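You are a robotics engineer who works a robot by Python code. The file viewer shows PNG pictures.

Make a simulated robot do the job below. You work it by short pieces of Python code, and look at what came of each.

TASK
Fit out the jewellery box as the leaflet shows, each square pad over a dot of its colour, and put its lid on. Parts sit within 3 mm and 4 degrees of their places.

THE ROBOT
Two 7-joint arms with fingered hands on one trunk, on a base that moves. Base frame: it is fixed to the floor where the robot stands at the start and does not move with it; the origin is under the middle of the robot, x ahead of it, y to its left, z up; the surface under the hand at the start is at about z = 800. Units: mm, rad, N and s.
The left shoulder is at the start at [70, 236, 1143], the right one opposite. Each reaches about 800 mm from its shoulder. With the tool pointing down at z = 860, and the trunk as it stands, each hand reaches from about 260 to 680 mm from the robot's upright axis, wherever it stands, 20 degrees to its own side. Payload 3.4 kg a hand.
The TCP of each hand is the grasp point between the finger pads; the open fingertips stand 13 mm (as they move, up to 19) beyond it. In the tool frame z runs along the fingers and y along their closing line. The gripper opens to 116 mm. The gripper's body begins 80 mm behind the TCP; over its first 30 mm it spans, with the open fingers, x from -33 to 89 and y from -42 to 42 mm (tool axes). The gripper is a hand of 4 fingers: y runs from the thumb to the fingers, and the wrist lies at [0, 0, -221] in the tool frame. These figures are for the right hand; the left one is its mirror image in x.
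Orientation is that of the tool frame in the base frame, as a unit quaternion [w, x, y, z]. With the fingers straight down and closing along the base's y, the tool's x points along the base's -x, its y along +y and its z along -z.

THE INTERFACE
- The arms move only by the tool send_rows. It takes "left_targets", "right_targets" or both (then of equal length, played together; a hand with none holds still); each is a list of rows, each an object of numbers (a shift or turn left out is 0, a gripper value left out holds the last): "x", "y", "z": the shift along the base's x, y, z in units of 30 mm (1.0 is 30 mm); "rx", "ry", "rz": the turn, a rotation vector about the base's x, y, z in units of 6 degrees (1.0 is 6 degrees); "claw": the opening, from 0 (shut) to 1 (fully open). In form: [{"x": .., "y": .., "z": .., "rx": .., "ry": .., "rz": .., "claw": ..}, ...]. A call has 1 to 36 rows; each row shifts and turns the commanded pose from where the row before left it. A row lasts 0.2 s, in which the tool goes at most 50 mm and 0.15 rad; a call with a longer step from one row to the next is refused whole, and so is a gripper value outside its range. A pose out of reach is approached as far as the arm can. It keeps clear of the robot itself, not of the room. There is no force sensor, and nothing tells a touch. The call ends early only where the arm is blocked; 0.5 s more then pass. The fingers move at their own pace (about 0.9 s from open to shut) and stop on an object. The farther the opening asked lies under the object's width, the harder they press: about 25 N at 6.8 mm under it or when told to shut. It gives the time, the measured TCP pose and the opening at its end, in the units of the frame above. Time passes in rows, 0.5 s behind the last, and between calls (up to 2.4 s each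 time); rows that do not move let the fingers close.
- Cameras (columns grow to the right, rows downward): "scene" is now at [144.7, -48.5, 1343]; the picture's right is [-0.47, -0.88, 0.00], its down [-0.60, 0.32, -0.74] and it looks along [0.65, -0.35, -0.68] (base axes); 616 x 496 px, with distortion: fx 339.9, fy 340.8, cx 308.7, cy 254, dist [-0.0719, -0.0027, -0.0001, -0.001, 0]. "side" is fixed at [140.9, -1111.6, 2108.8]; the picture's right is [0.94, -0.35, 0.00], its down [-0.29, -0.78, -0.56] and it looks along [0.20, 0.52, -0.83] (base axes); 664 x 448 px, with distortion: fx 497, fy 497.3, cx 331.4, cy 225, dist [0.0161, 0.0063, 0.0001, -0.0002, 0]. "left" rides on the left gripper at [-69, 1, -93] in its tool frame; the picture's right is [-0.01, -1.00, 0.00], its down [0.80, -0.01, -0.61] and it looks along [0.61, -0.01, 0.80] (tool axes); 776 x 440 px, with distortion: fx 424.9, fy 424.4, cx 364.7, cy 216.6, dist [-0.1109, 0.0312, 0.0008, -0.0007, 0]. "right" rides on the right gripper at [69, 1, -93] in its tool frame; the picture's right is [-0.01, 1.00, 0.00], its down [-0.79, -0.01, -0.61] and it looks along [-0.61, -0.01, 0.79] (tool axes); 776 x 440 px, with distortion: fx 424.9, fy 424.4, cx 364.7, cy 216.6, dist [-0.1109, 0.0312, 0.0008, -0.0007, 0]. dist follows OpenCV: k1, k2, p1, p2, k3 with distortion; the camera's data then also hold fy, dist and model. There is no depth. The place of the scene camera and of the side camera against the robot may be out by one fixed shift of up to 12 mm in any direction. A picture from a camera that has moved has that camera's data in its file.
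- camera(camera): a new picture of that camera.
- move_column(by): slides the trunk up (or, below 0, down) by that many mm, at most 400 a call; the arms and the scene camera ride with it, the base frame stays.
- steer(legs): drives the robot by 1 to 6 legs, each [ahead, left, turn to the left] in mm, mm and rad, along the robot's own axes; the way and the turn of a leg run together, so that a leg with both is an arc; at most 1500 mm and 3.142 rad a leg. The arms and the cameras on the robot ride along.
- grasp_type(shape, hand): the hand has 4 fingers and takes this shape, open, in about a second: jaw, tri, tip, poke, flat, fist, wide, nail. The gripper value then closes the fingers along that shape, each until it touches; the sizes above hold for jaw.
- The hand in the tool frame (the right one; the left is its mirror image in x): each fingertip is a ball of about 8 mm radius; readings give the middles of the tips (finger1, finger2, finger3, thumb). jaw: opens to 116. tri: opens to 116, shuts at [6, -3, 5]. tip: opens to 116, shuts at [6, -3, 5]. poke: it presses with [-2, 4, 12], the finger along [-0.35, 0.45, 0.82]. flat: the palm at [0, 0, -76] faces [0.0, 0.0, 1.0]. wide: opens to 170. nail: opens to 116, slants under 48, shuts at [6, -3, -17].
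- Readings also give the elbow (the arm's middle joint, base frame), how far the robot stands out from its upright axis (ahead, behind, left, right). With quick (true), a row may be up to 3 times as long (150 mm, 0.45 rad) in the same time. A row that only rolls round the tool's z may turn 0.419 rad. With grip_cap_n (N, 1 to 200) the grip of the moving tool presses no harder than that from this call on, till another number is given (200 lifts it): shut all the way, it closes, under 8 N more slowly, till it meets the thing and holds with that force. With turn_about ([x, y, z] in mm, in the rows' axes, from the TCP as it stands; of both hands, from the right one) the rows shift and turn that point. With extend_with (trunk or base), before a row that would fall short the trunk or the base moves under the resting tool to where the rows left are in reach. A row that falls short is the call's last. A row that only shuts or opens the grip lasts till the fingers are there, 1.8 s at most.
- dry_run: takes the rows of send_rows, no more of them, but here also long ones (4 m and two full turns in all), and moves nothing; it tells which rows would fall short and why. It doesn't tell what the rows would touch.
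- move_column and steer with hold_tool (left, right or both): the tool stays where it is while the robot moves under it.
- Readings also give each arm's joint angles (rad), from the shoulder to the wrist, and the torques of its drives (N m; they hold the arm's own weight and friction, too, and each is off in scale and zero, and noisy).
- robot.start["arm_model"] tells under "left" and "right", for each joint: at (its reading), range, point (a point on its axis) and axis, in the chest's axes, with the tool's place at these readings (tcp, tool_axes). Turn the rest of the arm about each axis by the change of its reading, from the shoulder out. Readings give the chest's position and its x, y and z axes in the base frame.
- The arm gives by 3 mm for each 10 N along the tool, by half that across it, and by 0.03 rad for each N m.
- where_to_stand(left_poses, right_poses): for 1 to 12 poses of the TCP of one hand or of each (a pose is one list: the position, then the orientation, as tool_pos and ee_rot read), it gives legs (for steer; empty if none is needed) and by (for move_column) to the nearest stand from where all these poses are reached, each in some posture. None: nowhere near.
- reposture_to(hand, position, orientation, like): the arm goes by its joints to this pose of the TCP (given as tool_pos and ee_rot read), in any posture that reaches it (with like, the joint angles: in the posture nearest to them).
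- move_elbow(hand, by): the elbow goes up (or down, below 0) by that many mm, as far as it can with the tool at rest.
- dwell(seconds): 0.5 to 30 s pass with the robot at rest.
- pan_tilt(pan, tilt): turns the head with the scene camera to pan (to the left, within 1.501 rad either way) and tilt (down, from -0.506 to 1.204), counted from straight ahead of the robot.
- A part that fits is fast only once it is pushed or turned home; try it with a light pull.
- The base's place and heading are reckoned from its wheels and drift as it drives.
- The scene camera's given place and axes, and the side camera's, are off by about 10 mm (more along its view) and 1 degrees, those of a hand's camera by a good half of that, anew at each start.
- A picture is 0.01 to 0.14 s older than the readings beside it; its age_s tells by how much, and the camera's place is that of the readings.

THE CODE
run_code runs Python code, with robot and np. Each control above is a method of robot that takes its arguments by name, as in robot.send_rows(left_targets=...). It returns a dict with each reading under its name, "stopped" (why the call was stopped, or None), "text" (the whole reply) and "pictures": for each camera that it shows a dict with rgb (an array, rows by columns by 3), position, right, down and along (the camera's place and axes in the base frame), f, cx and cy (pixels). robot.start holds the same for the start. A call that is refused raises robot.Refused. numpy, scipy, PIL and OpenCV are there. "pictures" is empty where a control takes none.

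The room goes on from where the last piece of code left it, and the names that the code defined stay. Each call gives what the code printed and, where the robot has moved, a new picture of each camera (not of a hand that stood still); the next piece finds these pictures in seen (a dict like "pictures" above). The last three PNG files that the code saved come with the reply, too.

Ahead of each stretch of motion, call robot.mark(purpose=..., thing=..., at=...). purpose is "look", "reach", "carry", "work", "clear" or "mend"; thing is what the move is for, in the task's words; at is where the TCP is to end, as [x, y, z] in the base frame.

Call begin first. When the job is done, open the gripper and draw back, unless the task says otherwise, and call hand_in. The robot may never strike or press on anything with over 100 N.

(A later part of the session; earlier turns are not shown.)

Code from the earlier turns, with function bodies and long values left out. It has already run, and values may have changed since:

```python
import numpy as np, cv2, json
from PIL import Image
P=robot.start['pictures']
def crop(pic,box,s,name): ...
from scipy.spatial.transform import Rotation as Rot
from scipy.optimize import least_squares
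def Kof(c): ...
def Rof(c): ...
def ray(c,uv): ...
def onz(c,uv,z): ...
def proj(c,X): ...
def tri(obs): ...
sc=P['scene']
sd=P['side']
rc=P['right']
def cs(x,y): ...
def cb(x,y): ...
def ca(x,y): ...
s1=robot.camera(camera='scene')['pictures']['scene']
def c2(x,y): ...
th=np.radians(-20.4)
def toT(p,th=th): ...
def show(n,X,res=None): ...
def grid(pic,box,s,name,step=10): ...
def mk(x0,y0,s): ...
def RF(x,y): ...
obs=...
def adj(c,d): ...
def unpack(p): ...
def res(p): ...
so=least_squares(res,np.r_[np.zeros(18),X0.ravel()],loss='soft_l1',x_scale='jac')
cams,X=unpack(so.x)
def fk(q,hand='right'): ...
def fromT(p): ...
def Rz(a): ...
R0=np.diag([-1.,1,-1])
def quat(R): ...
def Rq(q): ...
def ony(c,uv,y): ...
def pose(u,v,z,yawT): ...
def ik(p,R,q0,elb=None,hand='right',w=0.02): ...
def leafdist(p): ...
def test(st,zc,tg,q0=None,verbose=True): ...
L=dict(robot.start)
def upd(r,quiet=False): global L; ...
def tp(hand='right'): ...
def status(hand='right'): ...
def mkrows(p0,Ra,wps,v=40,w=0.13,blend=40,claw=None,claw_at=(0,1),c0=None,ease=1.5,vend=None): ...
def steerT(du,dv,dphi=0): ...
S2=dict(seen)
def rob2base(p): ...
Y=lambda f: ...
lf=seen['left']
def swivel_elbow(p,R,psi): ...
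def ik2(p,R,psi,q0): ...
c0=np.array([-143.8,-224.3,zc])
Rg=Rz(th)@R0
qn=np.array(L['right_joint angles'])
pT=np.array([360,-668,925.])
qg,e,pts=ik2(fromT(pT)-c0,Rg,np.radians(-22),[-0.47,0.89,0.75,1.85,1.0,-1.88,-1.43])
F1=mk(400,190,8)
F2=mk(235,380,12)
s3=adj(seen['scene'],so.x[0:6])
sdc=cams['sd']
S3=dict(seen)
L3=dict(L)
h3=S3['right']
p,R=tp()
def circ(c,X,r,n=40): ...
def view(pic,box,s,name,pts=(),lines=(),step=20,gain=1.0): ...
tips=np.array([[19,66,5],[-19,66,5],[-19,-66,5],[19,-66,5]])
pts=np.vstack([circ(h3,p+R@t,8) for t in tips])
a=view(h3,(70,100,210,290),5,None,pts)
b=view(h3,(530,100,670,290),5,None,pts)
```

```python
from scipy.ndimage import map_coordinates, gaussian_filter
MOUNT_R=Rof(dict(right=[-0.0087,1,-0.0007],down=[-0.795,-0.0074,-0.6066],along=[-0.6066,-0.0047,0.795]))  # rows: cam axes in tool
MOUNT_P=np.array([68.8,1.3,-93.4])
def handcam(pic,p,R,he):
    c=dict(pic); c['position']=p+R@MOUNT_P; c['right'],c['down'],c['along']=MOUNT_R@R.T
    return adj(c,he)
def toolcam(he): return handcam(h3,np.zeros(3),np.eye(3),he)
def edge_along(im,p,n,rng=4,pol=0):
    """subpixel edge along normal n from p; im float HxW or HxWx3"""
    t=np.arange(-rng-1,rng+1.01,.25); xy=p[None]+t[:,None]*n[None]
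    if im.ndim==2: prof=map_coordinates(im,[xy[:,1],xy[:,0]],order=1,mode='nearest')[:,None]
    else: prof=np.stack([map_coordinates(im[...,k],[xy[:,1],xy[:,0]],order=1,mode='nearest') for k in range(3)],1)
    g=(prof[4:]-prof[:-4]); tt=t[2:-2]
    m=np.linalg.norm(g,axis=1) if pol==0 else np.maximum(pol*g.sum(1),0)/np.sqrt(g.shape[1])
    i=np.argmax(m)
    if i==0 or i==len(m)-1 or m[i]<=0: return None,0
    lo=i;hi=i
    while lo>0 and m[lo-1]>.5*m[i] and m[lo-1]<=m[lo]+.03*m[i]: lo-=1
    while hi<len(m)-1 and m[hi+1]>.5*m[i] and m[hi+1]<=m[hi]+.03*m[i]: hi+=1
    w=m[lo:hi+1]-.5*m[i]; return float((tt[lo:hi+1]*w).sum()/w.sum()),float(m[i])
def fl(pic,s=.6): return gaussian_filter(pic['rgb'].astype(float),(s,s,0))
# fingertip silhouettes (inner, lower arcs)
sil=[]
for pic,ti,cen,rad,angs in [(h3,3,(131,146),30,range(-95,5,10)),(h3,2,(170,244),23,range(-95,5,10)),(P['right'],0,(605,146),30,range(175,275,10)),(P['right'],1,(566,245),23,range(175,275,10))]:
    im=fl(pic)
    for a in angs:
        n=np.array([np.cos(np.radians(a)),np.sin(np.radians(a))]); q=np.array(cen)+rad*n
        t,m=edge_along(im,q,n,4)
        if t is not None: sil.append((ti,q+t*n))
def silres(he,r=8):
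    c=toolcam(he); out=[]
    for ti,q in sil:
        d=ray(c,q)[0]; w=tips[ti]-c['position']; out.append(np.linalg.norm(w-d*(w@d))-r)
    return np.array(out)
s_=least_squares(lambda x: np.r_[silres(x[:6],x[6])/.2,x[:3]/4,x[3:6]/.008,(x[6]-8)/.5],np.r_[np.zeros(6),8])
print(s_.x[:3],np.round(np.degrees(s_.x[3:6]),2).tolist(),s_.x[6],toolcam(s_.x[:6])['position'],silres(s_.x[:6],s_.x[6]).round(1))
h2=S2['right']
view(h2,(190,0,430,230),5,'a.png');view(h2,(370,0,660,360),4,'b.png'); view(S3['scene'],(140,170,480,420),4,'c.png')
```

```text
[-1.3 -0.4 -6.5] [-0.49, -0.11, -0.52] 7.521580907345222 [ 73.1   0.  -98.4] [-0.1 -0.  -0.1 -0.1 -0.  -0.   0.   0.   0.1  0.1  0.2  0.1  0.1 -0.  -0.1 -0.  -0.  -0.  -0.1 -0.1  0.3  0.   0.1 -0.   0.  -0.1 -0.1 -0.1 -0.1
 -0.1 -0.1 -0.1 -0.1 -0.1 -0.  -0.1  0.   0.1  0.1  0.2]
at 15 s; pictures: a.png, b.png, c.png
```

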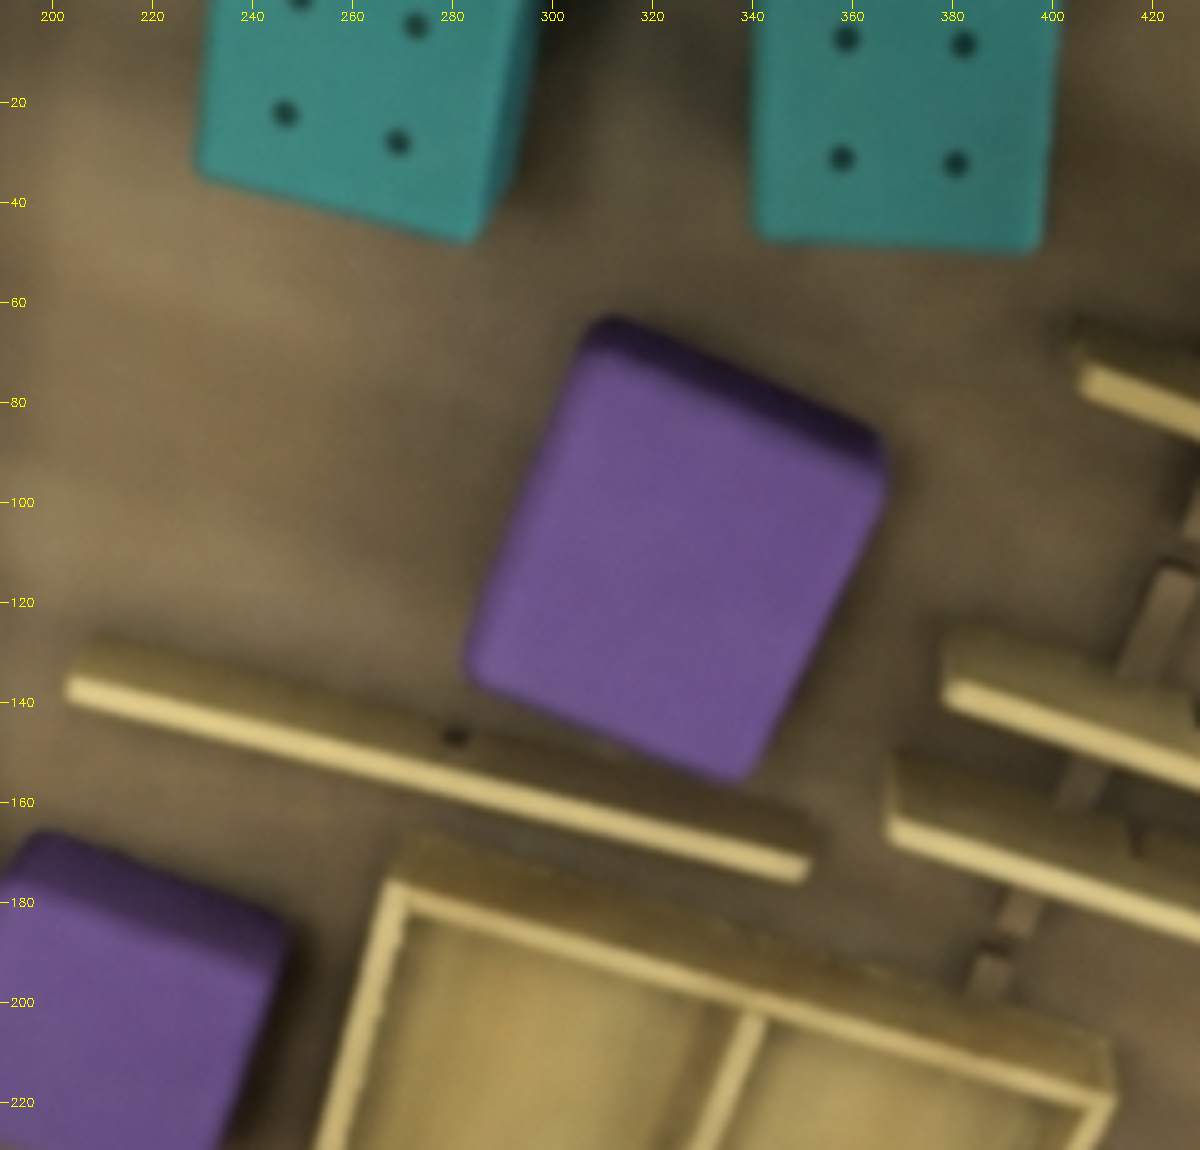

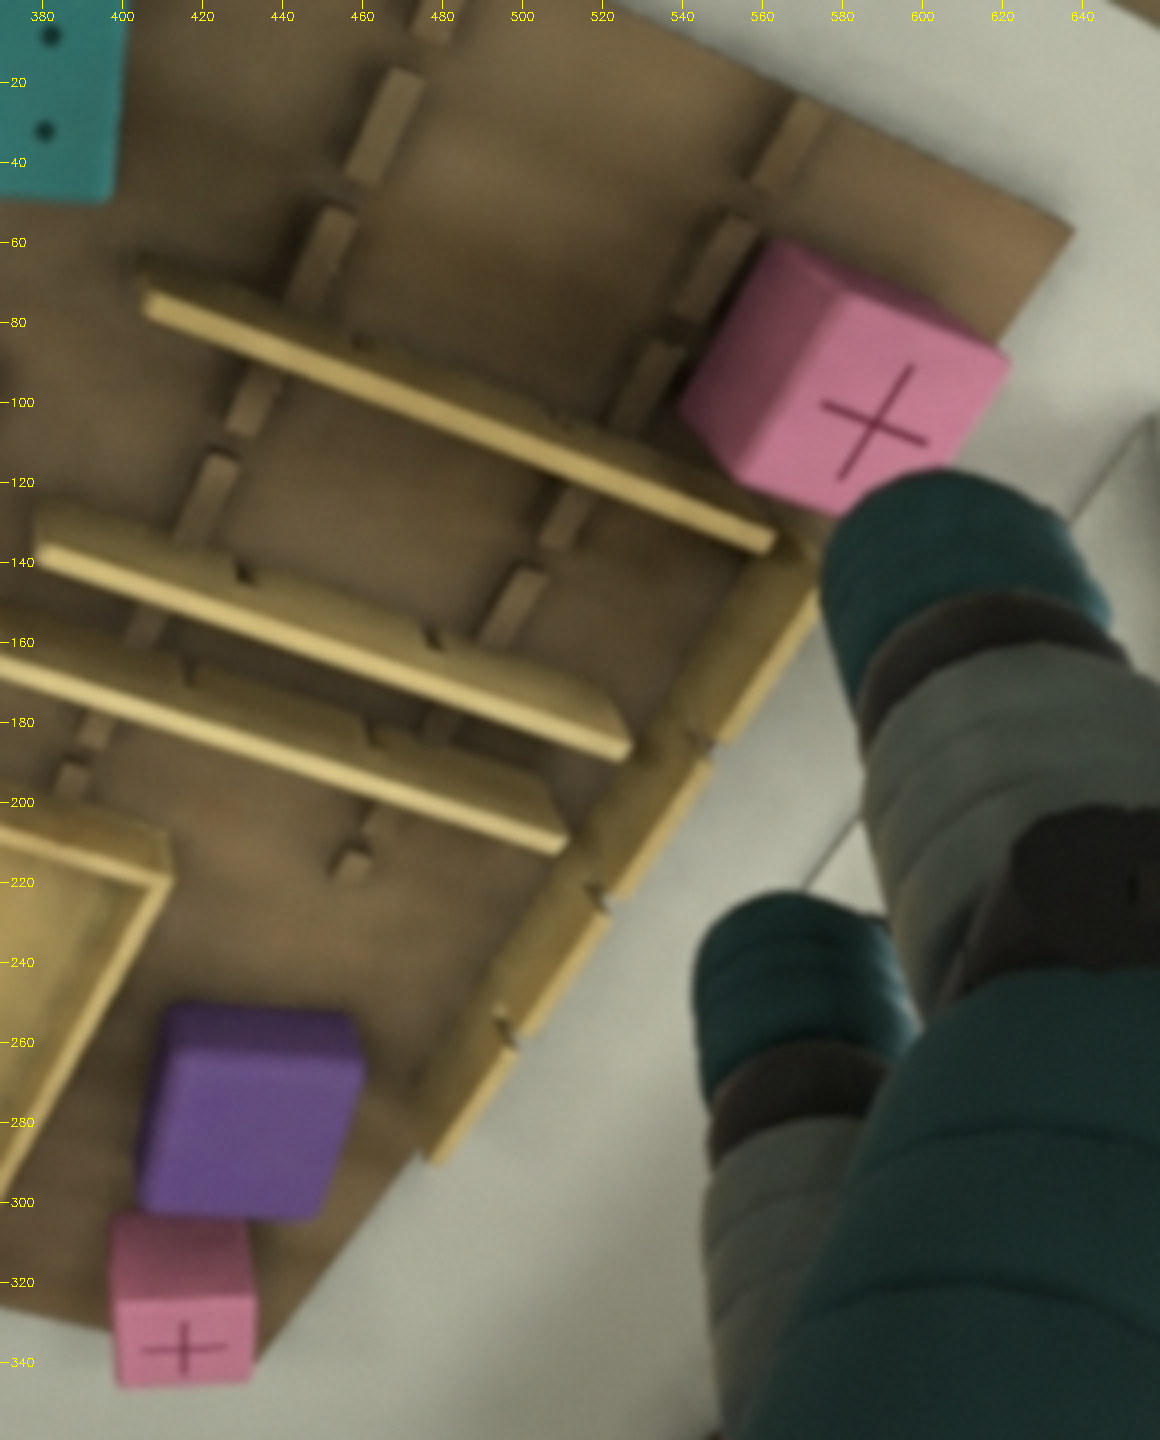

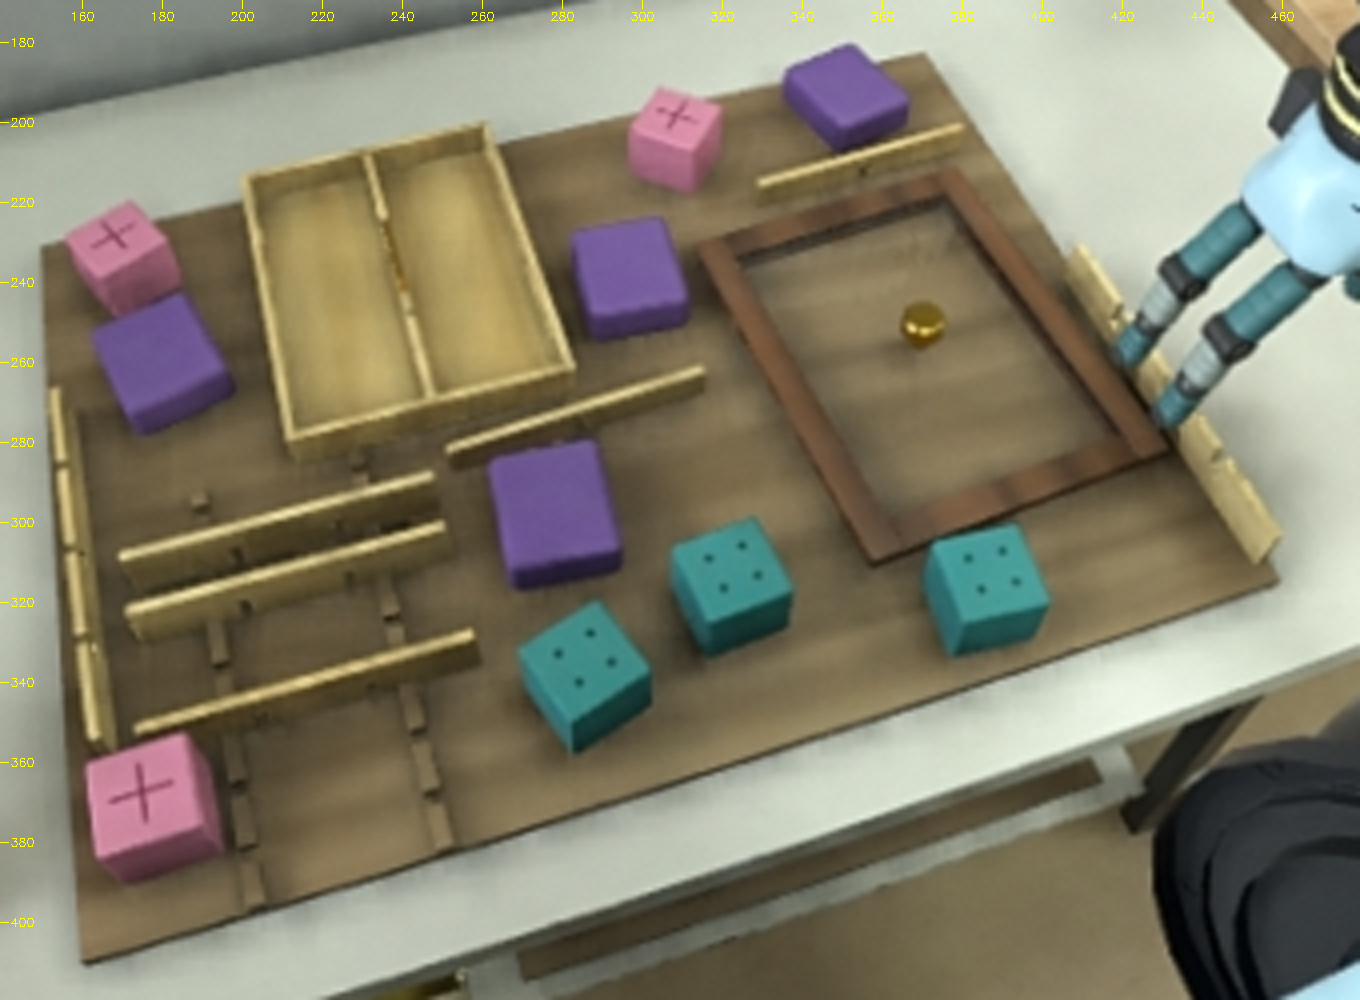

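```python
G=mk(190,0,5);H=mk(370,0,4);J=mk(140,170,4);K_=mk(560,0,5);M_=mk(330,0,3)
def add(cam,f,d):
    for n,p in d.items(): obs.setdefault(n,{})[cam]=f(*p)
add('h2',G,dict(t1a=(956,163),t1b=(841,158),t1c=(846,39),t1d=(963,44),t2a=(398,142),t2b=(286,113),t2d=(416,25),T1r=(66,688),T1l=(802,872),trNR=(397,888),trNL=(1102,1108),S2r=(945,694),S3r=(890,829),S1r=(1081,378)))
add('h2',H,dict(pink1=(875,425),pink2=(184,1349),S1l=(770,545),S2l=(626,752),S3l=(560,848),bNL=(1076,229),LAfar=(434,1162),LAn1=(518,1041),LAn2=(612,906),LAn3=(714,752)))
add('s3',J,dict(pink1=(142,791),pink2=(114,235),pink3=(677,114),t1a=(558,653),t1b=(590,633),t1c=(611,662),t1d=(579,682),t2a=(709,558),t2b=(742,545),t2c=(758,575),t2d=(724,587),t3a=(968,557),t3b=(1002,551),t3c=(1015,581),t3d=(981,588),bNL=(85,965),bFL=(42,246),bFR=(922,54),bNR=(1278,581),trNL=(293,437),trNR=(568,370),trFL=(248,181),trFR=(482,128),knob=(924,320),S3l=(121,556),S3r=(434,477),S2l=(128,611),S2r=(444,526),S1l=(137,728),S1r=(474,634),T1l=(449,450),T1r=(703,372),T2l=(759,184),T2r=(961,128),LAfar=(56,390),lidNL=(876,558),lidNR=(1163,447),lidFL=(697,245),lidFR=(955,168),LBfar=(1078,245),LBnear=(1277,538),LBn3=(1218,445)))
add('h3',K_,dict(t3a=(926,276),t3b=(744,251),t3c=(857,30),t3d=(1054,57),lidNL=(931,465)))
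add('h3',M_,dict(LBfar=(118,939),LBn1=(117,761),LBn2=(117,537),LBn3=(116,240),lidNR=(207,326),bFR=(99,1274),T2r=(167,1186)))
add('sd',cs,dict(t3a=(175,1036),t3b=(171,1061),t3c=(141,1060),t3d=(146,1034),T2l=(606,1039),T2r=(635,1257),lidNL=(220,1000),lidFL=(556,970),lidFR=(590,1228)))
add('sd',F2,dict(LBfar=(1150,245),LBn1=(895,252),LBn2=(645,261),LBn3=(395,268),LBnear=(140,275),bNR=(110,355),lidNR=(497,203)))
names=list(obs)
pose2=(np.array([214.3,-420.8,1089.6]),Rq([-0.001,0.001,1,0]))
pose0=(np.array(robot.start['right_tool_pos']),Rq(robot.start['right_ee_rot'])); pose3=(np.array(L3['right_tool_pos']),Rq(L3['right_ee_rot']))
def se2(c,d,piv):
    Rr=Rz(d[2]); o=dict(c); piv=np.array([piv[0],piv[1],0])
    o['position']=Rr@(np.array(c['position'])-piv)+piv+[d[0],d[1],0]; o['right'],o['down'],o['along']=Rof(c)@Rr.T; return o
NP=21+6*6
def unpack(p):
    pv=(-143,-222); nz=p[21:NP].reshape(6,6)
    cams=dict(sc=adj(adj(sc,p[0:6]),nz[0]),s1=adj(adj(s1,p[0:6]),nz[1]),sd=adj(sd,p[6:12]),rc=adj(handcam(rc,*pose0,p[12:18]),nz[2]),
      h2=se2(adj(handcam(h2,*pose2,p[12:18]),nz[3]),p[18:21],pv),h3=se2(adj(handcam(h3,*pose3,p[12:18]),nz[4]),p[18:21],pv),s3=se2(adj(adj(S3['scene'],p[0:6]),nz[5]),p[18:21],pv))
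    return cams,p[NP:].reshape(-1,3)
bycam={k:([i for i,n in enumerate(names) if k in obs[n]],np.array([obs[n][k] for n in names if k in obs[n]])) for k in ['sc','s1','sd','rc','h2','h3','s3']}
def res(p):
    cams,X=unpack(p); r=[]
    for k,(ii,uv) in bycam.items(): r+=list(((proj(cams[k],X[ii])-uv)/0.35).ravel())
    r+=list(p[0:3]/7)+list(p[3:6]/.012)+list(p[6:9]/8)+list(p[9:12]/.012)+list(p[12:15]/4)+list(p[15:18]/.008)+list(p[18:20]/4)+[p[20]/.006]
    r+=list((p[21:NP].reshape(6,6)/[.5,.5,.5,.0015,.0015,.0015]).ravel())
    r+=list(silres(p[12:18],7.6)/.4)
    d=dict(zip(names,X))
    for grp in [['bNL','bFL','bFR','bNR'],['pink1','pink2','pink3']+[f't{i}{a}' for i in '123' for a in 'abcd'],['boxFR','boxFL'],['trNL','trFR','trNR','trFL'],['LAfar','LAnear','LBfar','LBnear','LBn1','LBn2','LBn3','LAn1','LAn2','LAn3']+[f'S{i}{a}' for i in '123' for a in 'lr'],['T1l','T1r','T2l','T2r'],['lidNL','lidNR','lidFL','lidFR']]:
        zz=np.array([d[g][2] for g in grp]); r+=list((zz-zz.mean())/.4)
    return np.array(r)
p0=np.r_[so.x[:12],s_.x[:6],np.zeros(NP-18)]
cams,_=unpack(np.r_[p0,np.zeros(3)])
X0=np.array([tri([(cams[k],uv) for k,uv in obs[n].items()])[0] for n in names])
so2=least_squares(res,np.r_[p0,X0.ravel()],loss='soft_l1',x_scale='jac',max_nfev=40)
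cams,X=unpack(so2.x); W=dict(zip(names,X)); HE=so2.x[12:18].copy(); HS=so2.x[:6].copy()
print(np.round(so2.x[:18].reshape(3,6)*[1,1,1,57.3,57.3,57.3],2).tolist(),so2.x[18:21]*[1,1,57.3],toolcam(HE)['position'],np.abs(silres(HE,7.6)).mean())
for n in names: print(n,toT(W[n]),round(max(np.abs(proj(cams[k],W[n])-uv).max() for k,uv in obs[n].items()),1),end=' | ')
```

```text
[[-2.16, -5.06, -11.8, 0.6, 1.16, 0.68], [2.33, -7.83, -1.2, -0.3, 0.07, 1.09], [-1.48, 0.95, -6.42, 0.17, -0.07, -0.45]] [1.2 5.6 0. ] [ 72.   -0.2 -99.1] 0.147120714446378
pink2 [ 680.2 -124.8  850. ] 0.3 | pink1 [ 341.4 -114.1  850.2] 0.2 | pink3 [ 677.3 -466.8  850.3] 0.5 | t1a [ 350.1 -302.4  850.2] 0.1 | t1b [ 355.5 -319.1  850.2] 0.1 | t1c [ 338.8 -324.3  850.2] 0.2 | t1d [ 333.5 -307.7  850.2] 0.1 | t2a [ 375.9 -383.8  850.1] 0.1 | t2b [ 377.3 -401.1  850.2] 0.3 | t2c [ 360.  -402.9  850.2] 0.1 | t2d [ 358.5 -385.2  850.2] 0.3 | trNL [ 521.2 -201.9  831.5] 1.3 | trNR [ 521.2 -354.   831.2] 0.7 | trFL [ 725.4 -202.2  831.2] 0.8 | trFR [ 725.5 -352.8  831.3] 0.5 | LAfar [587.3 -83.1 837.4] 0.6 | LAnear [379.4 -91.8 837.7] 0.2 | LAn1 [534.5 -85.8 837.6] 0.4 | LAn2 [483.1 -87.6 837.6] 0.4 | LAn3 [431.1 -90.  837.6] 0.3 | S3l [ 470.8 -111.3  837.7] 0.4 | S3r [ 471.  -268.4  837.6] 0.4 | S2l [ 439.6 -111.   837.5] 0.5 | S2r [ 440.6 -268.7  837.5] 0.8 | S1l [ 377.5 -111.1  837.7] 0.2 | S1r [ 378.  -268.8  837.7] 0.4 | T1l [ 491.7 -278.8  827.1] 0.5 | T1r [ 500.3 -424.6  827.3] 0.7 | bNL [291.2 -70.1 806.7] 0.7 | bFL [730.5 -69.3 806.7] 0.5 | bFR [ 731.6 -667.9  807.1] 0.7 | knob [ 485.3 -548.1  841. ] 0.4 | boxFR [740.4 125.2 898.7] 0.4 | boxFL [744.6 356.9 898.7] 0.1 | tdot [706.4 319.5 814.4] 0.0 | pdot [704.4 215.5 814.8] 0.2 | slotL [679.6 344.9 858.5] 0.1 | slotF1 [733.1 292.8 856.5] 0.2 | slotF2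 [733.3 241.6 856.2] 0.4 | slotF3 [729.  188.5 859.2] 0.6 | leafTR [ 468.8  -11.9 1066.3] 0.3 | leafBR [319.8 -16.4 805.5] 0.9 | t3a [ 337.9 -502.7  850.1] 0.5 | t3b [ 336.5 -520.1  850.1] 0.5 | t3c [ 319.1 -518.7  850.2] 0.5 | t3d [ 320.5 -501.3  850.2] 0.2 | bNR [ 293.8 -669.9  806.6] 0.3 | T2l [ 626.7 -503.5  827.4] 0.1 | T2r [ 636.  -647.   827.4] 0.2 | lidNL [ 363.4 -468.2  824.3] 0.6 | lidNR [ 376.3 -647.   824.1] 1.6 | lidFL [ 594.5 -452.   824.1] 0.5 | lidFR [ 607.4 -627.8  824.1] 0.5 | LBfar [ 513.6 -661.6  837.6] 0.3 | LBnear [ 303.9 -662.3  837.6] 0.1 | LBn3 [ 357.  -662.1  837.5] 2.4 | LBn1 [ 460.6 -661.9  837.5] 0.1 | LBn2 [ 409.  -661.9  837.6] 0.1 |
at 15 s; pictures: none, as the robot has not moved
```

```python
def RT(yaw=0,pitch=0,roll=0): return Rz(th)@Rot.from_euler('ZYX',[yaw,pitch,roll],degrees=True).as_matrix()@R0
CMD=None
def go(wps,start=None,quiet=False,extra=None,dry=False,**kw):
    """wps in T (odometry) coordinates: (p,R[,v]). Starts from the last commanded pose if known."""
    global CMD
    p0,Ra=start if start is not None else (CMD if CMD is not None else tp())
    w=[(fromT(x[0]),)+tuple(x[1:]) for x in wps]
    opts={k:kw.pop(k) for k in ('grip_cap_n',) if k in kw}
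    rows=mkrows(p0,Ra,w,**kw)
    if extra: rows+=extra
    if dry: print(len(rows),robot.dry_run(right_targets=rows)['text'].split('\n')[0]); return
    r=None
    for i in range(0,len(rows),36):
        r=upd(robot.send_rows(right_targets=rows[i:i+36],**opts),True)
        if r.get('stopped'): CMD=None; status(); return r
    Re=Ra
    for x in w:
        if x[1] is not None: Re=x[1]
    CMD=(w[-1][0],Re)
    if not quiet: status(); print('  err',toT(tp()[0]-CMD[0]),'tips',L['right_fingertips'])
    return r
def hc(pic=None,ll=None):
    ll=ll or L; pic=pic or robot.camera(camera='right')['pictures']['right']
    return handcam(pic,np.array(ll['right_tool_pos'],float),Rq(ll['right_ee_rot']),HE)
CMD=(fromT([365,-668,925]),Rg)
r=go([([415,-667.6,868],RT(0.1))],v=25,claw=14/116)
h4=hc(); L4=dict(L)
view(h4,(220,0,520,440),3,'a.png')
```

```text
t 16.4 right T [ 414.2 -668.1  868.2] ypr [-0.1  0.2 -0. ] w 22.5 elbowT [ 117.5 -709.6 1108.5] q [-0.677, 1.021, 0.635, 1.773, 1.136, -1.546, -1.349] base [-143.0, -222.1, -0.0] chest z 1223.6
  err [-0.8 -0.5  0.2] tips [[18.8, 20.5, 4.5], [-18.7, 20.2, 4.9], [-19.3, -20.9, 5.6], [18.5, -19.5, 4.8]]
at 17 s; pictures: scene, right, side, a.png
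```

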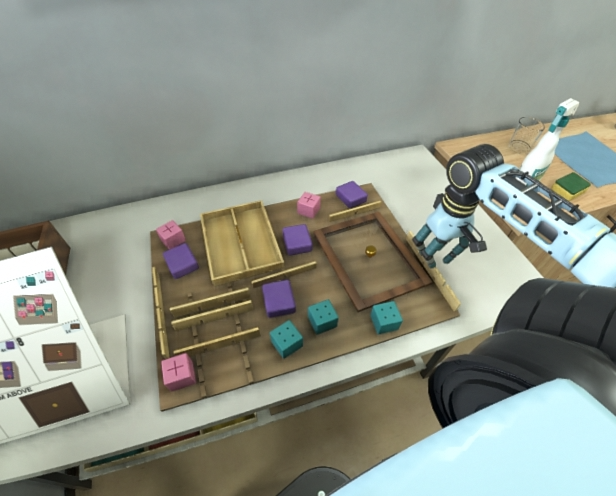

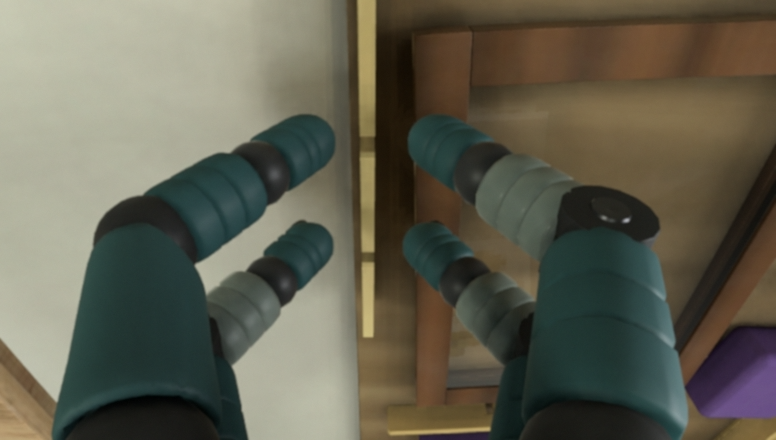

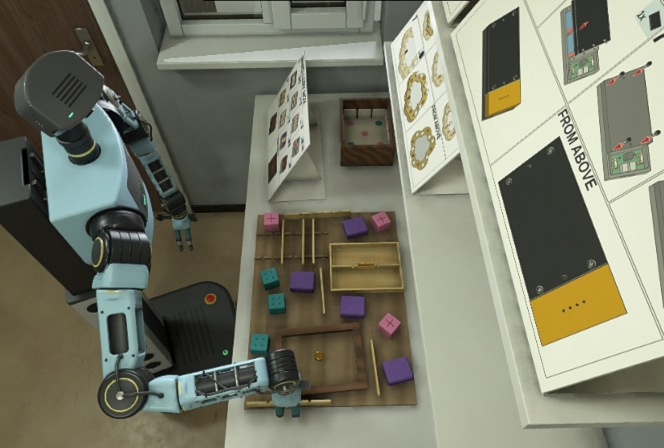

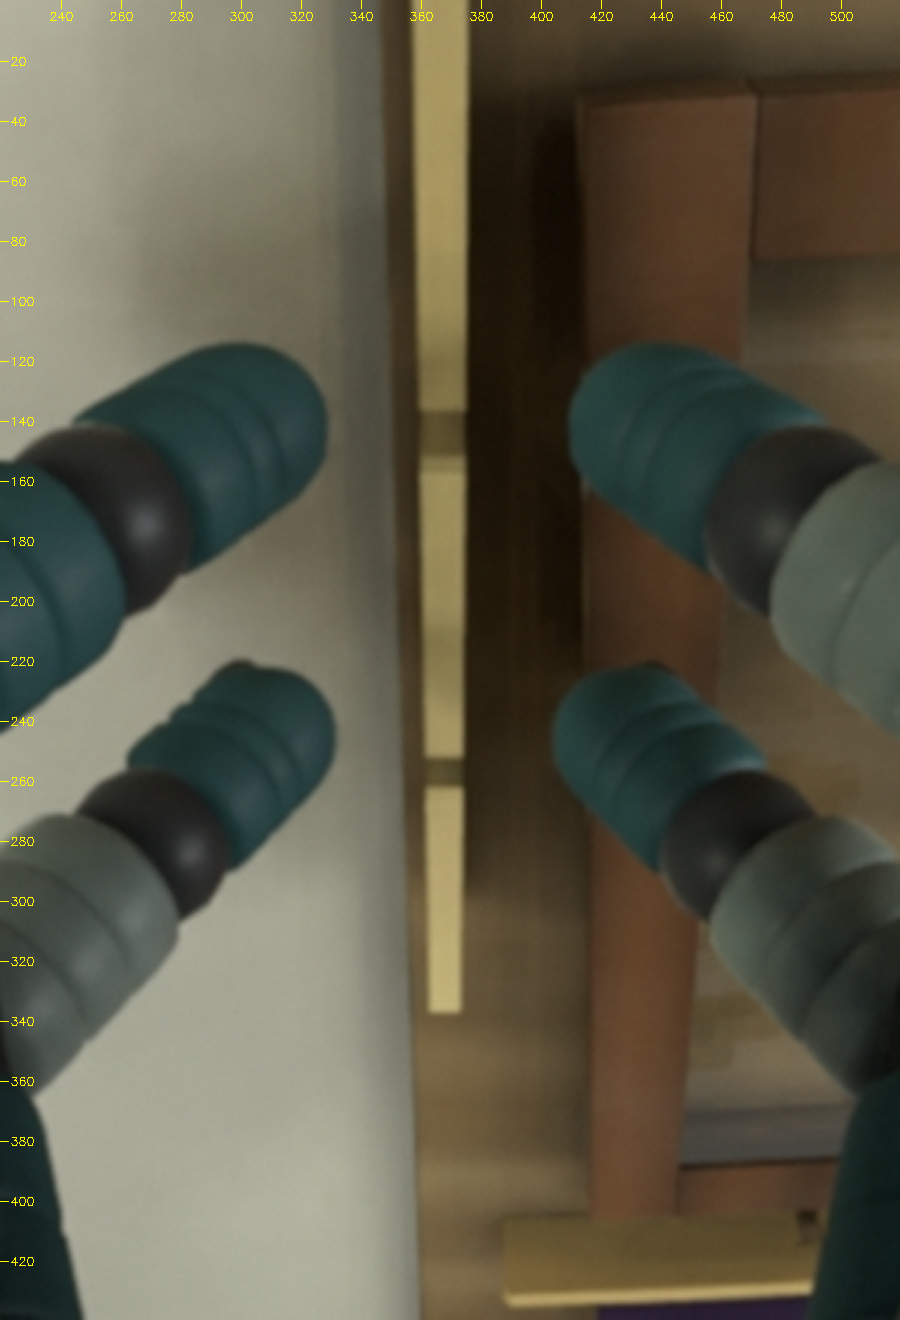

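```python
tc=toolcam(HE)
def onx(c,uv,x):
    d=ray(c,uv)[0];p=c['position'];return p+d*(x-p[0])/d[0]
view(h4,(0,80,776,440),1.8,'a.png')
print(L['right_grip_width'])
# divider top edge: notch edges / end in h3 and h4
h3c=handcam(h3,*pose3,HE)
def rowedge(pic,col,row,pol,rng=3):
    t,m=edge_along(fl(pic),np.array([col,row],float),np.array([0,1.]),rng,pol); return (col,row+t)
for nm,a,b in [('end',(368.8,312.5,-1),(367.7,337,-1)),('n1far',(368.5,256.5,1),(367.3,262,1)),('n1near',(368.5,250,-1),(367.3,252,-1)),('n2near',(368.5,174,-1),(367,136.5,-1))]:
    ua=rowedge(h3c,*a);ub=rowedge(h4,*b); X,rr=tri([(h3c,ua),(h4,ub)]); print(nm,toT(X),rr,toT(onz(h4,ub,837.6)),toT(onz(h3c,ua,837.6)))
im=fl(h4)
for row in (10,60,110,200,230,280,325):
    a=edge_along(im,np.array([360.,row]),np.array([1.,0]),4,1)[0]+360;b=edge_along(im,np.array([374.5,row]),np.array([1.,0]),4,-1)[0]+374.5
    A_,B_=toT(onz(h4,(a,row),837.6)),toT(onz(h4,(b,row),837.6)); print(row,((A_+B_)/2).round(2).tolist(),round(B_[1]-A_[1],2))
```

```text
22.5
end [ 515.3 -668.2  837. ] [array([-0., -0.]), array([0.1, 0. ])] [ 514.5 -668.2  837.6] [ 514.6 -668.2  837.6]
n1far [ 464.  -668.4  837.7] [array([0., 0.]), array([-0., -0.])] [ 464.1 -668.4  837.6] [ 464.1 -668.4  837.6]
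n1near [ 475.6 -668.4  818.3] [array([-0., -0.]), array([0., 0.])] [ 458.5 -668.4  837.6] [ 458.5 -668.4  837.6]
n2near [ 406.  -668.4  838.8] [array([ 0., -0.]), array([-0.1,  0. ])] [ 406.6 -668.4  837.6] [ 406.7 -668.4  837.6]
10 [366.39, -668.45, 837.6] 5.22
60 [380.85, -668.45, 837.6] 5.28
110 [397.1, -668.4, 837.6] 5.3
200 [432.63, -668.3, 837.6] 5.25
230 [446.95, -668.28, 837.6] 5.21
280 [474.7, -668.2, 837.6] 5.27
325 [505.24, -668.17, 837.6] 5.13
at 17 s; pictures: a.png
```

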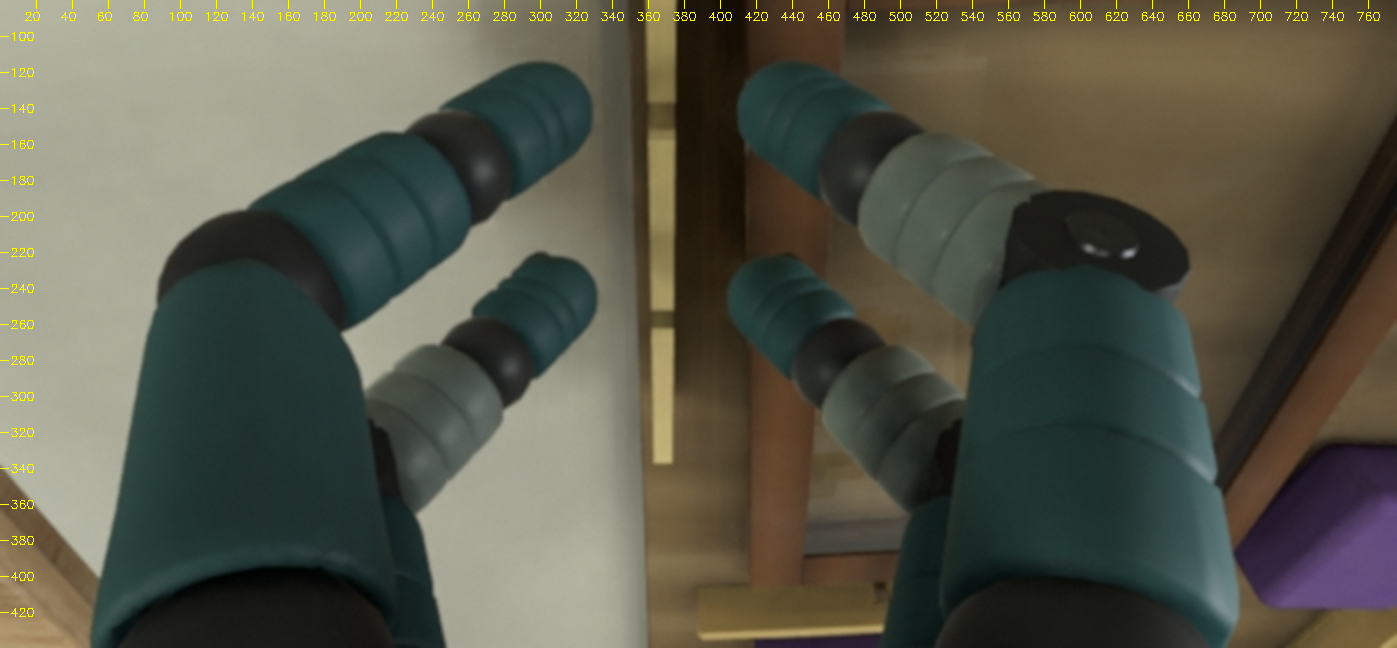

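```python
for nm,uv in dict(tip=(299,143),dip=(252,175),pip=(140,243),base=(135,450),tipR=(439,143),dipR=(487,175),pipR=(603,243)).items(): print(nm,onx(tc,uv,19))
for nm,uv in dict(pipOpen=(80,262),dipOpen=(117,180),tipOpen=(131,146)).items(): print(nm,onx(tc,uv,19))
def raydist(c,uv,X):
    d=ray(c,uv)[0];w=np.array(X)-c['position'];return np.linalg.norm(w-d*(w@d))
X=onx(tc,(140,243),19); print(raydist(tc,(88,245),X),raydist(tc,(137,196),X),raydist(tc,(191,255),X))
X=onx(tc,(252,175),19); print(raydist(tc,(283,175),X),raydist(tc,(252,141),X))
view(robot.start['pictures']['scene'],(250,150,420,330),6,'a.png')
view(seen['scene'],(400,170,500,290),8,'b.png')
view(s1,(60,330,230,496),6,'c.png')
```

```text
tip [ 19.  -18.6   3.6]
dip [ 19.  -27.8 -12.8]
pip [ 19.  -44.8 -37.9]
base [ 19.  -28.9 -77.2]
tipR [19.  19.2  3.6]
dipR [ 19.   28.5 -12.7]
pipR [ 19.   46.2 -37.8]
pipOpen [ 19.  -54.4 -43.5]
dipOpen [ 19.  -61.1 -14.5]
tipOpen [ 19.  -65.7   3.2]
9.116490945745339 9.24729377400923 9.959329714892291
7.360731980806483 8.081452575699295
at 17 s; pictures: a.png, b.png, c.png
```

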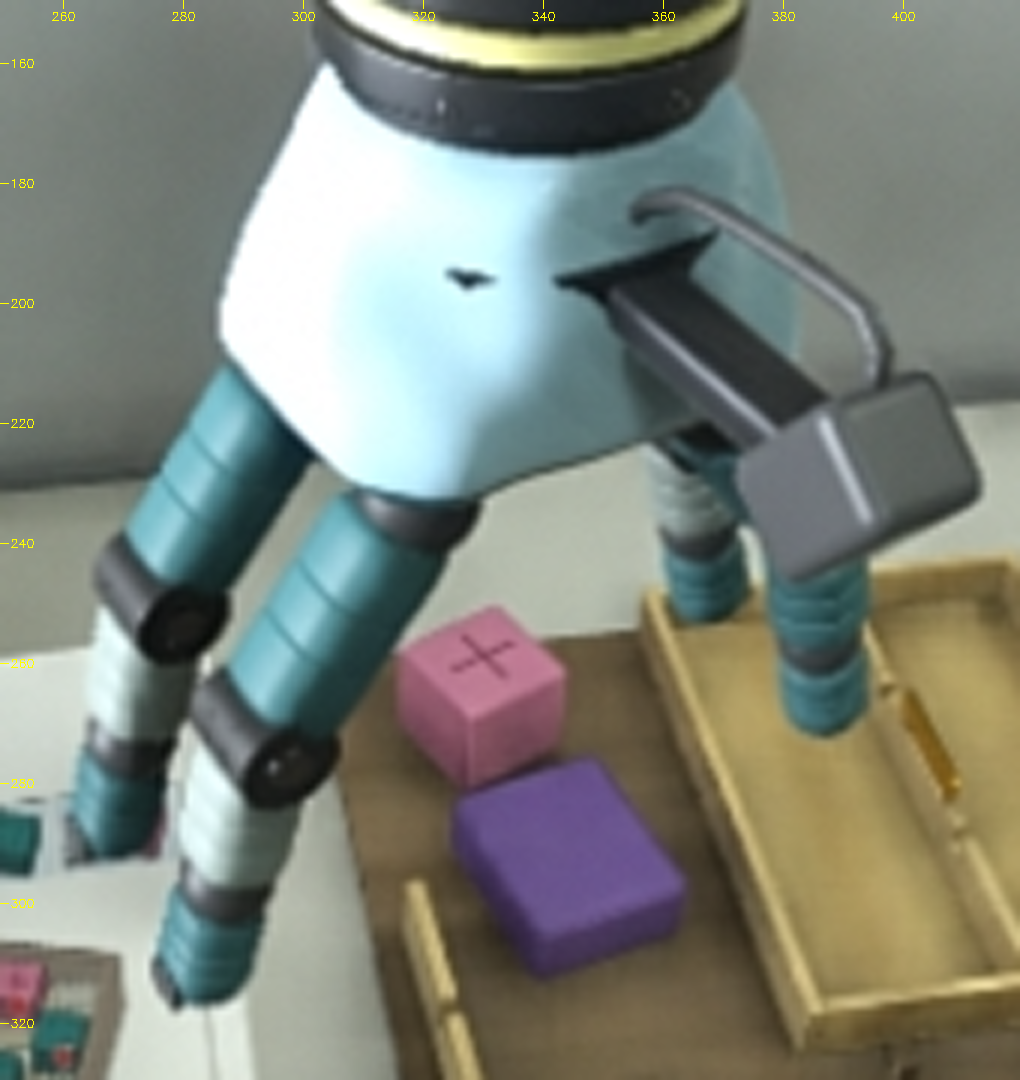

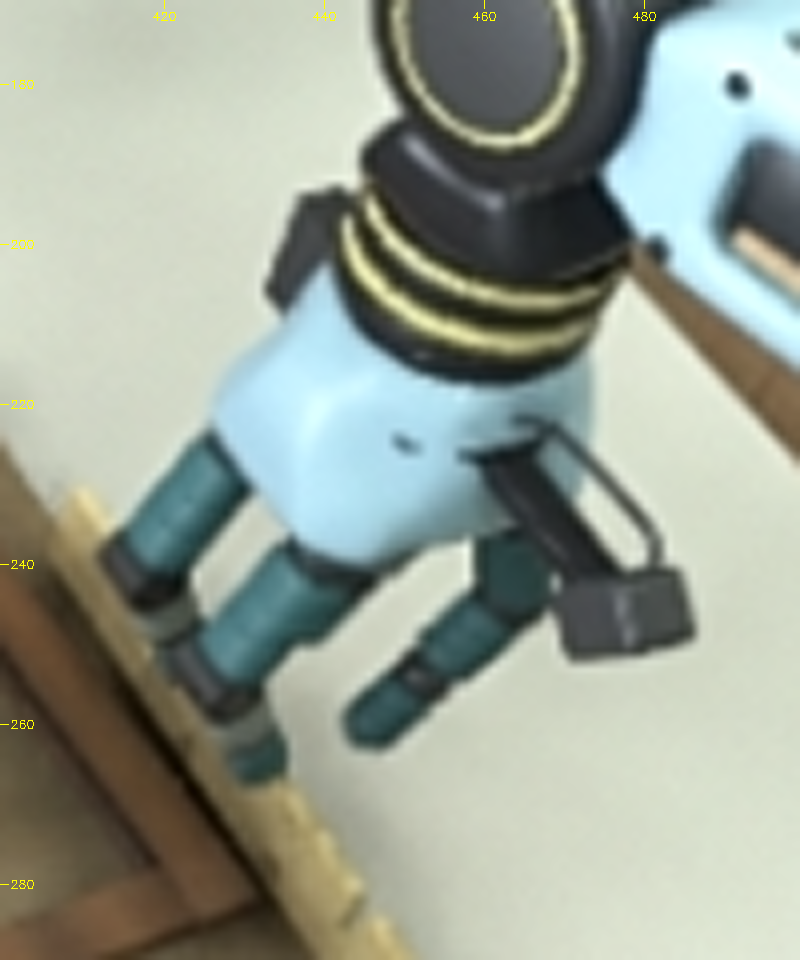

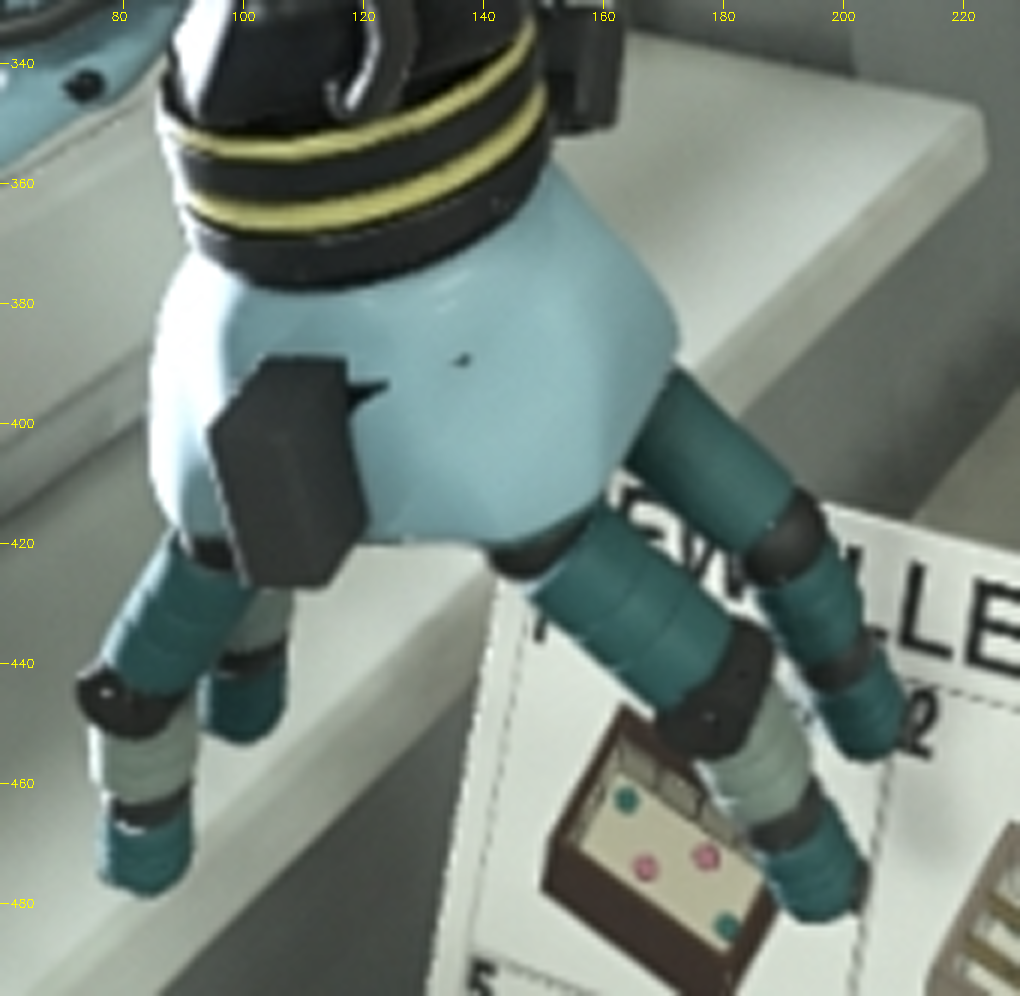

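```python
r=go([([418,-668.1,836.6],RT(0.3))],v=10,claw=11/116,extra=[{'x':0.},{'claw':0.}])
h5=hc(); view(h5,(220,0,520,440),3,'a.png')
```

```text
t 19.3 right T [ 417.6 -667.5  835.8] ypr [ 0.5  0.1 -0. ] w 0.5 elbowT [ 119.  -706.5 1108.4] q [-0.634, 1.028, 0.518, 1.703, 1.117, -1.459, -1.367] base [-143.0, -222.1, -0.0] chest z 1223.6
  err [-0.4  0.6 -0.8] tips [[18.5, 7.5, 3.7], [-19.0, 8.1, 4.3], [-19.1, -6.0, 4.6], [19.2, -5.8, 4.3]]
at 19 s; pictures: scene, right, side, a.png
```

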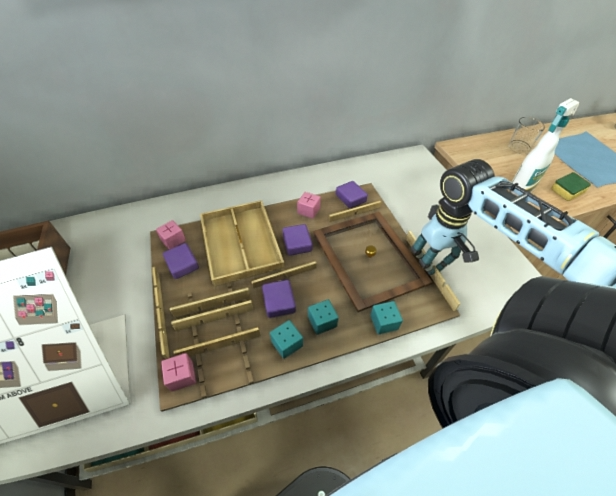

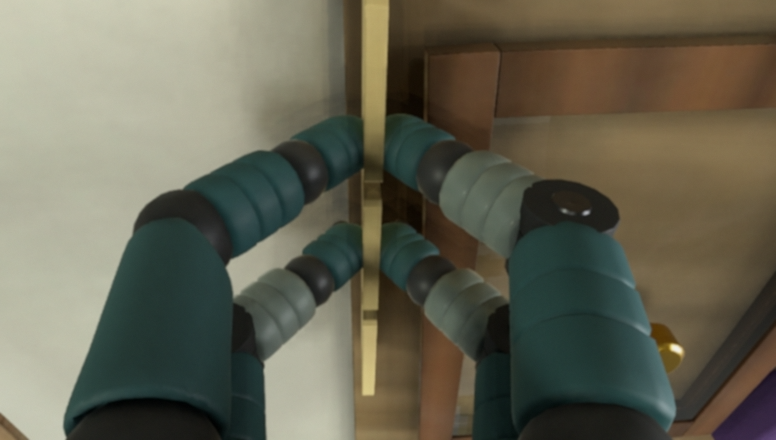

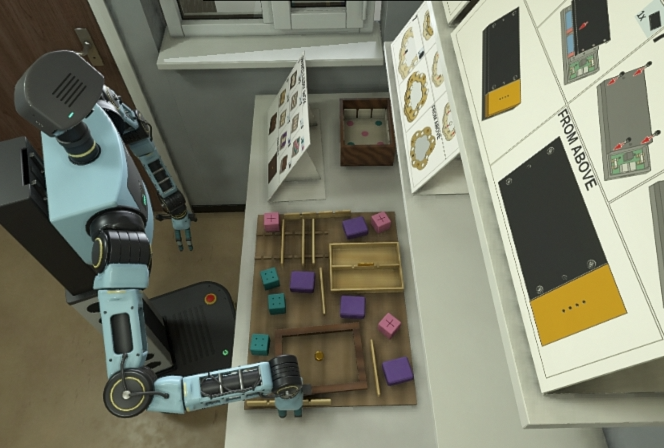

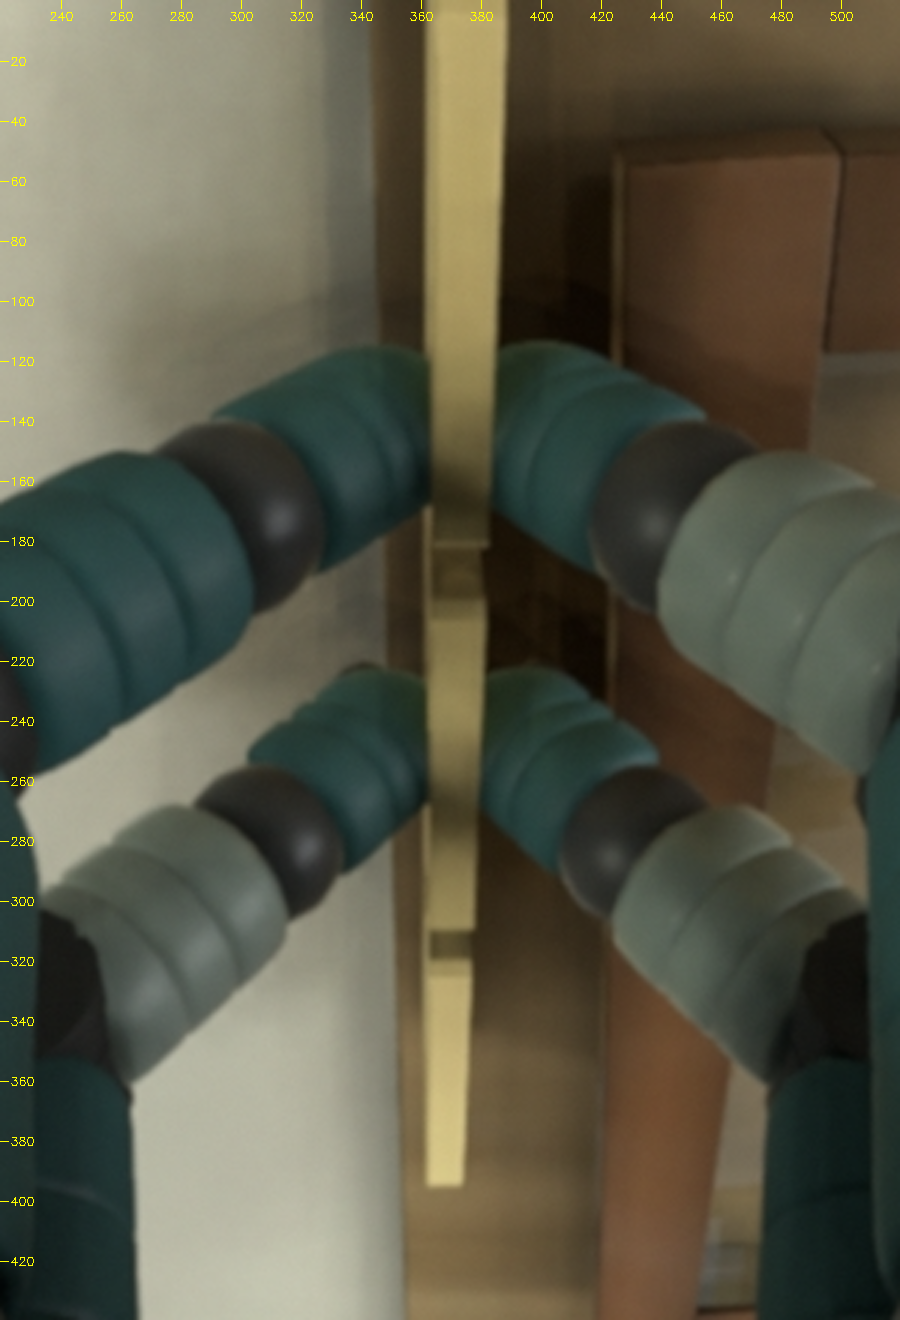

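```python
lf2=S3['left']; b=np.array([-143.8,-224,0])
for a,c in [((191,128),(224,85)),((177,187),(210,135)),((139,217),(175,162)),((320,357),(326,312)),((452,358),(442,313))]:
    X,rr=tri([(lf,a),(lf2,c)]); print(X-b,toT(X),rr)
def ST(): # stand in T: u,v,phi
    b=L['robot x, y, heading']; q=toT([b[0],b[1],0]); return np.array([q[0],q[1],np.degrees(b[2]-th)])
def rel(pT,yaw,frm,to):
    """pose given at stand frm -> same pose relative to the robot at stand to"""
    q=Rz(np.radians(-frm[2]))@(np.array(pT,float)-[frm[0],frm[1],0]); return Rz(np.radians(to[2]))@q+[to[0],to[1],0],yaw-frm[2]+to[2]
XS=np.array([68,-10,55.])
pc,yc=rel([675,205,962],90,XS,ST()); print(pc,yc)
robot.mark(purpose="carry",thing="first long divider",at=[float(x) for x in fromT([681,241,845])])
wp=[([418,-668.1,880],RT(0.3),20),([450,-620,950],RT(15)),(pc,RT(yc))]
go(wp,dry=True)
r=go(wp,blend=35)
h6=hc(); view(h6,(220,0,520,440),3,'a.png')
```

```text
[149.  175.3 239.3] [ 21.8 -43.9 239.3] [array([-0.1, -0. ]), array([0.1, 0. ])]
[181.8 145.2 247.8] [ 63.1 -60.6 247.8] [array([-0.4, -0.3]), array([0.4, 0.2])]
[194.5 100.5 246.9] [ 90.6 -98.1 246.9] [array([-1.1, -0.6]), array([0.9, 0.6])]
[537.   95.5 144.8] [413.3  16.6 144.8] [array([0.6, 0.1]), array([-0.5, -0.1])]
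[599.4 266.9 146.3] [412.  199.  146.3] [array([-1.5,  0.3]), array([ 1.4, -0.3])]
[ 565.1 -425.7  962. ] 55.4
12 every row is in reach
t 23.1 right T [ 566.3 -425.6  962. ] ypr [55.4 -0.1 -0.1] w 0.9 elbowT [ 329.  -576.5 1298.7] q [-1.054, 2.299, 0.642, 1.407, 2.026, -1.14, -1.88] base [-143.0, -222.1, -0.0] chest z 1223.3
  err [1.2 0.1 0. ] tips [[18.5, 7.5, 3.7], [-19.0, 8.1, 4.3], [-19.1, -6.0, 4.6], [19.2, -5.8, 4.3]]
at 23 s; pictures: scene, right, side, a.png
```

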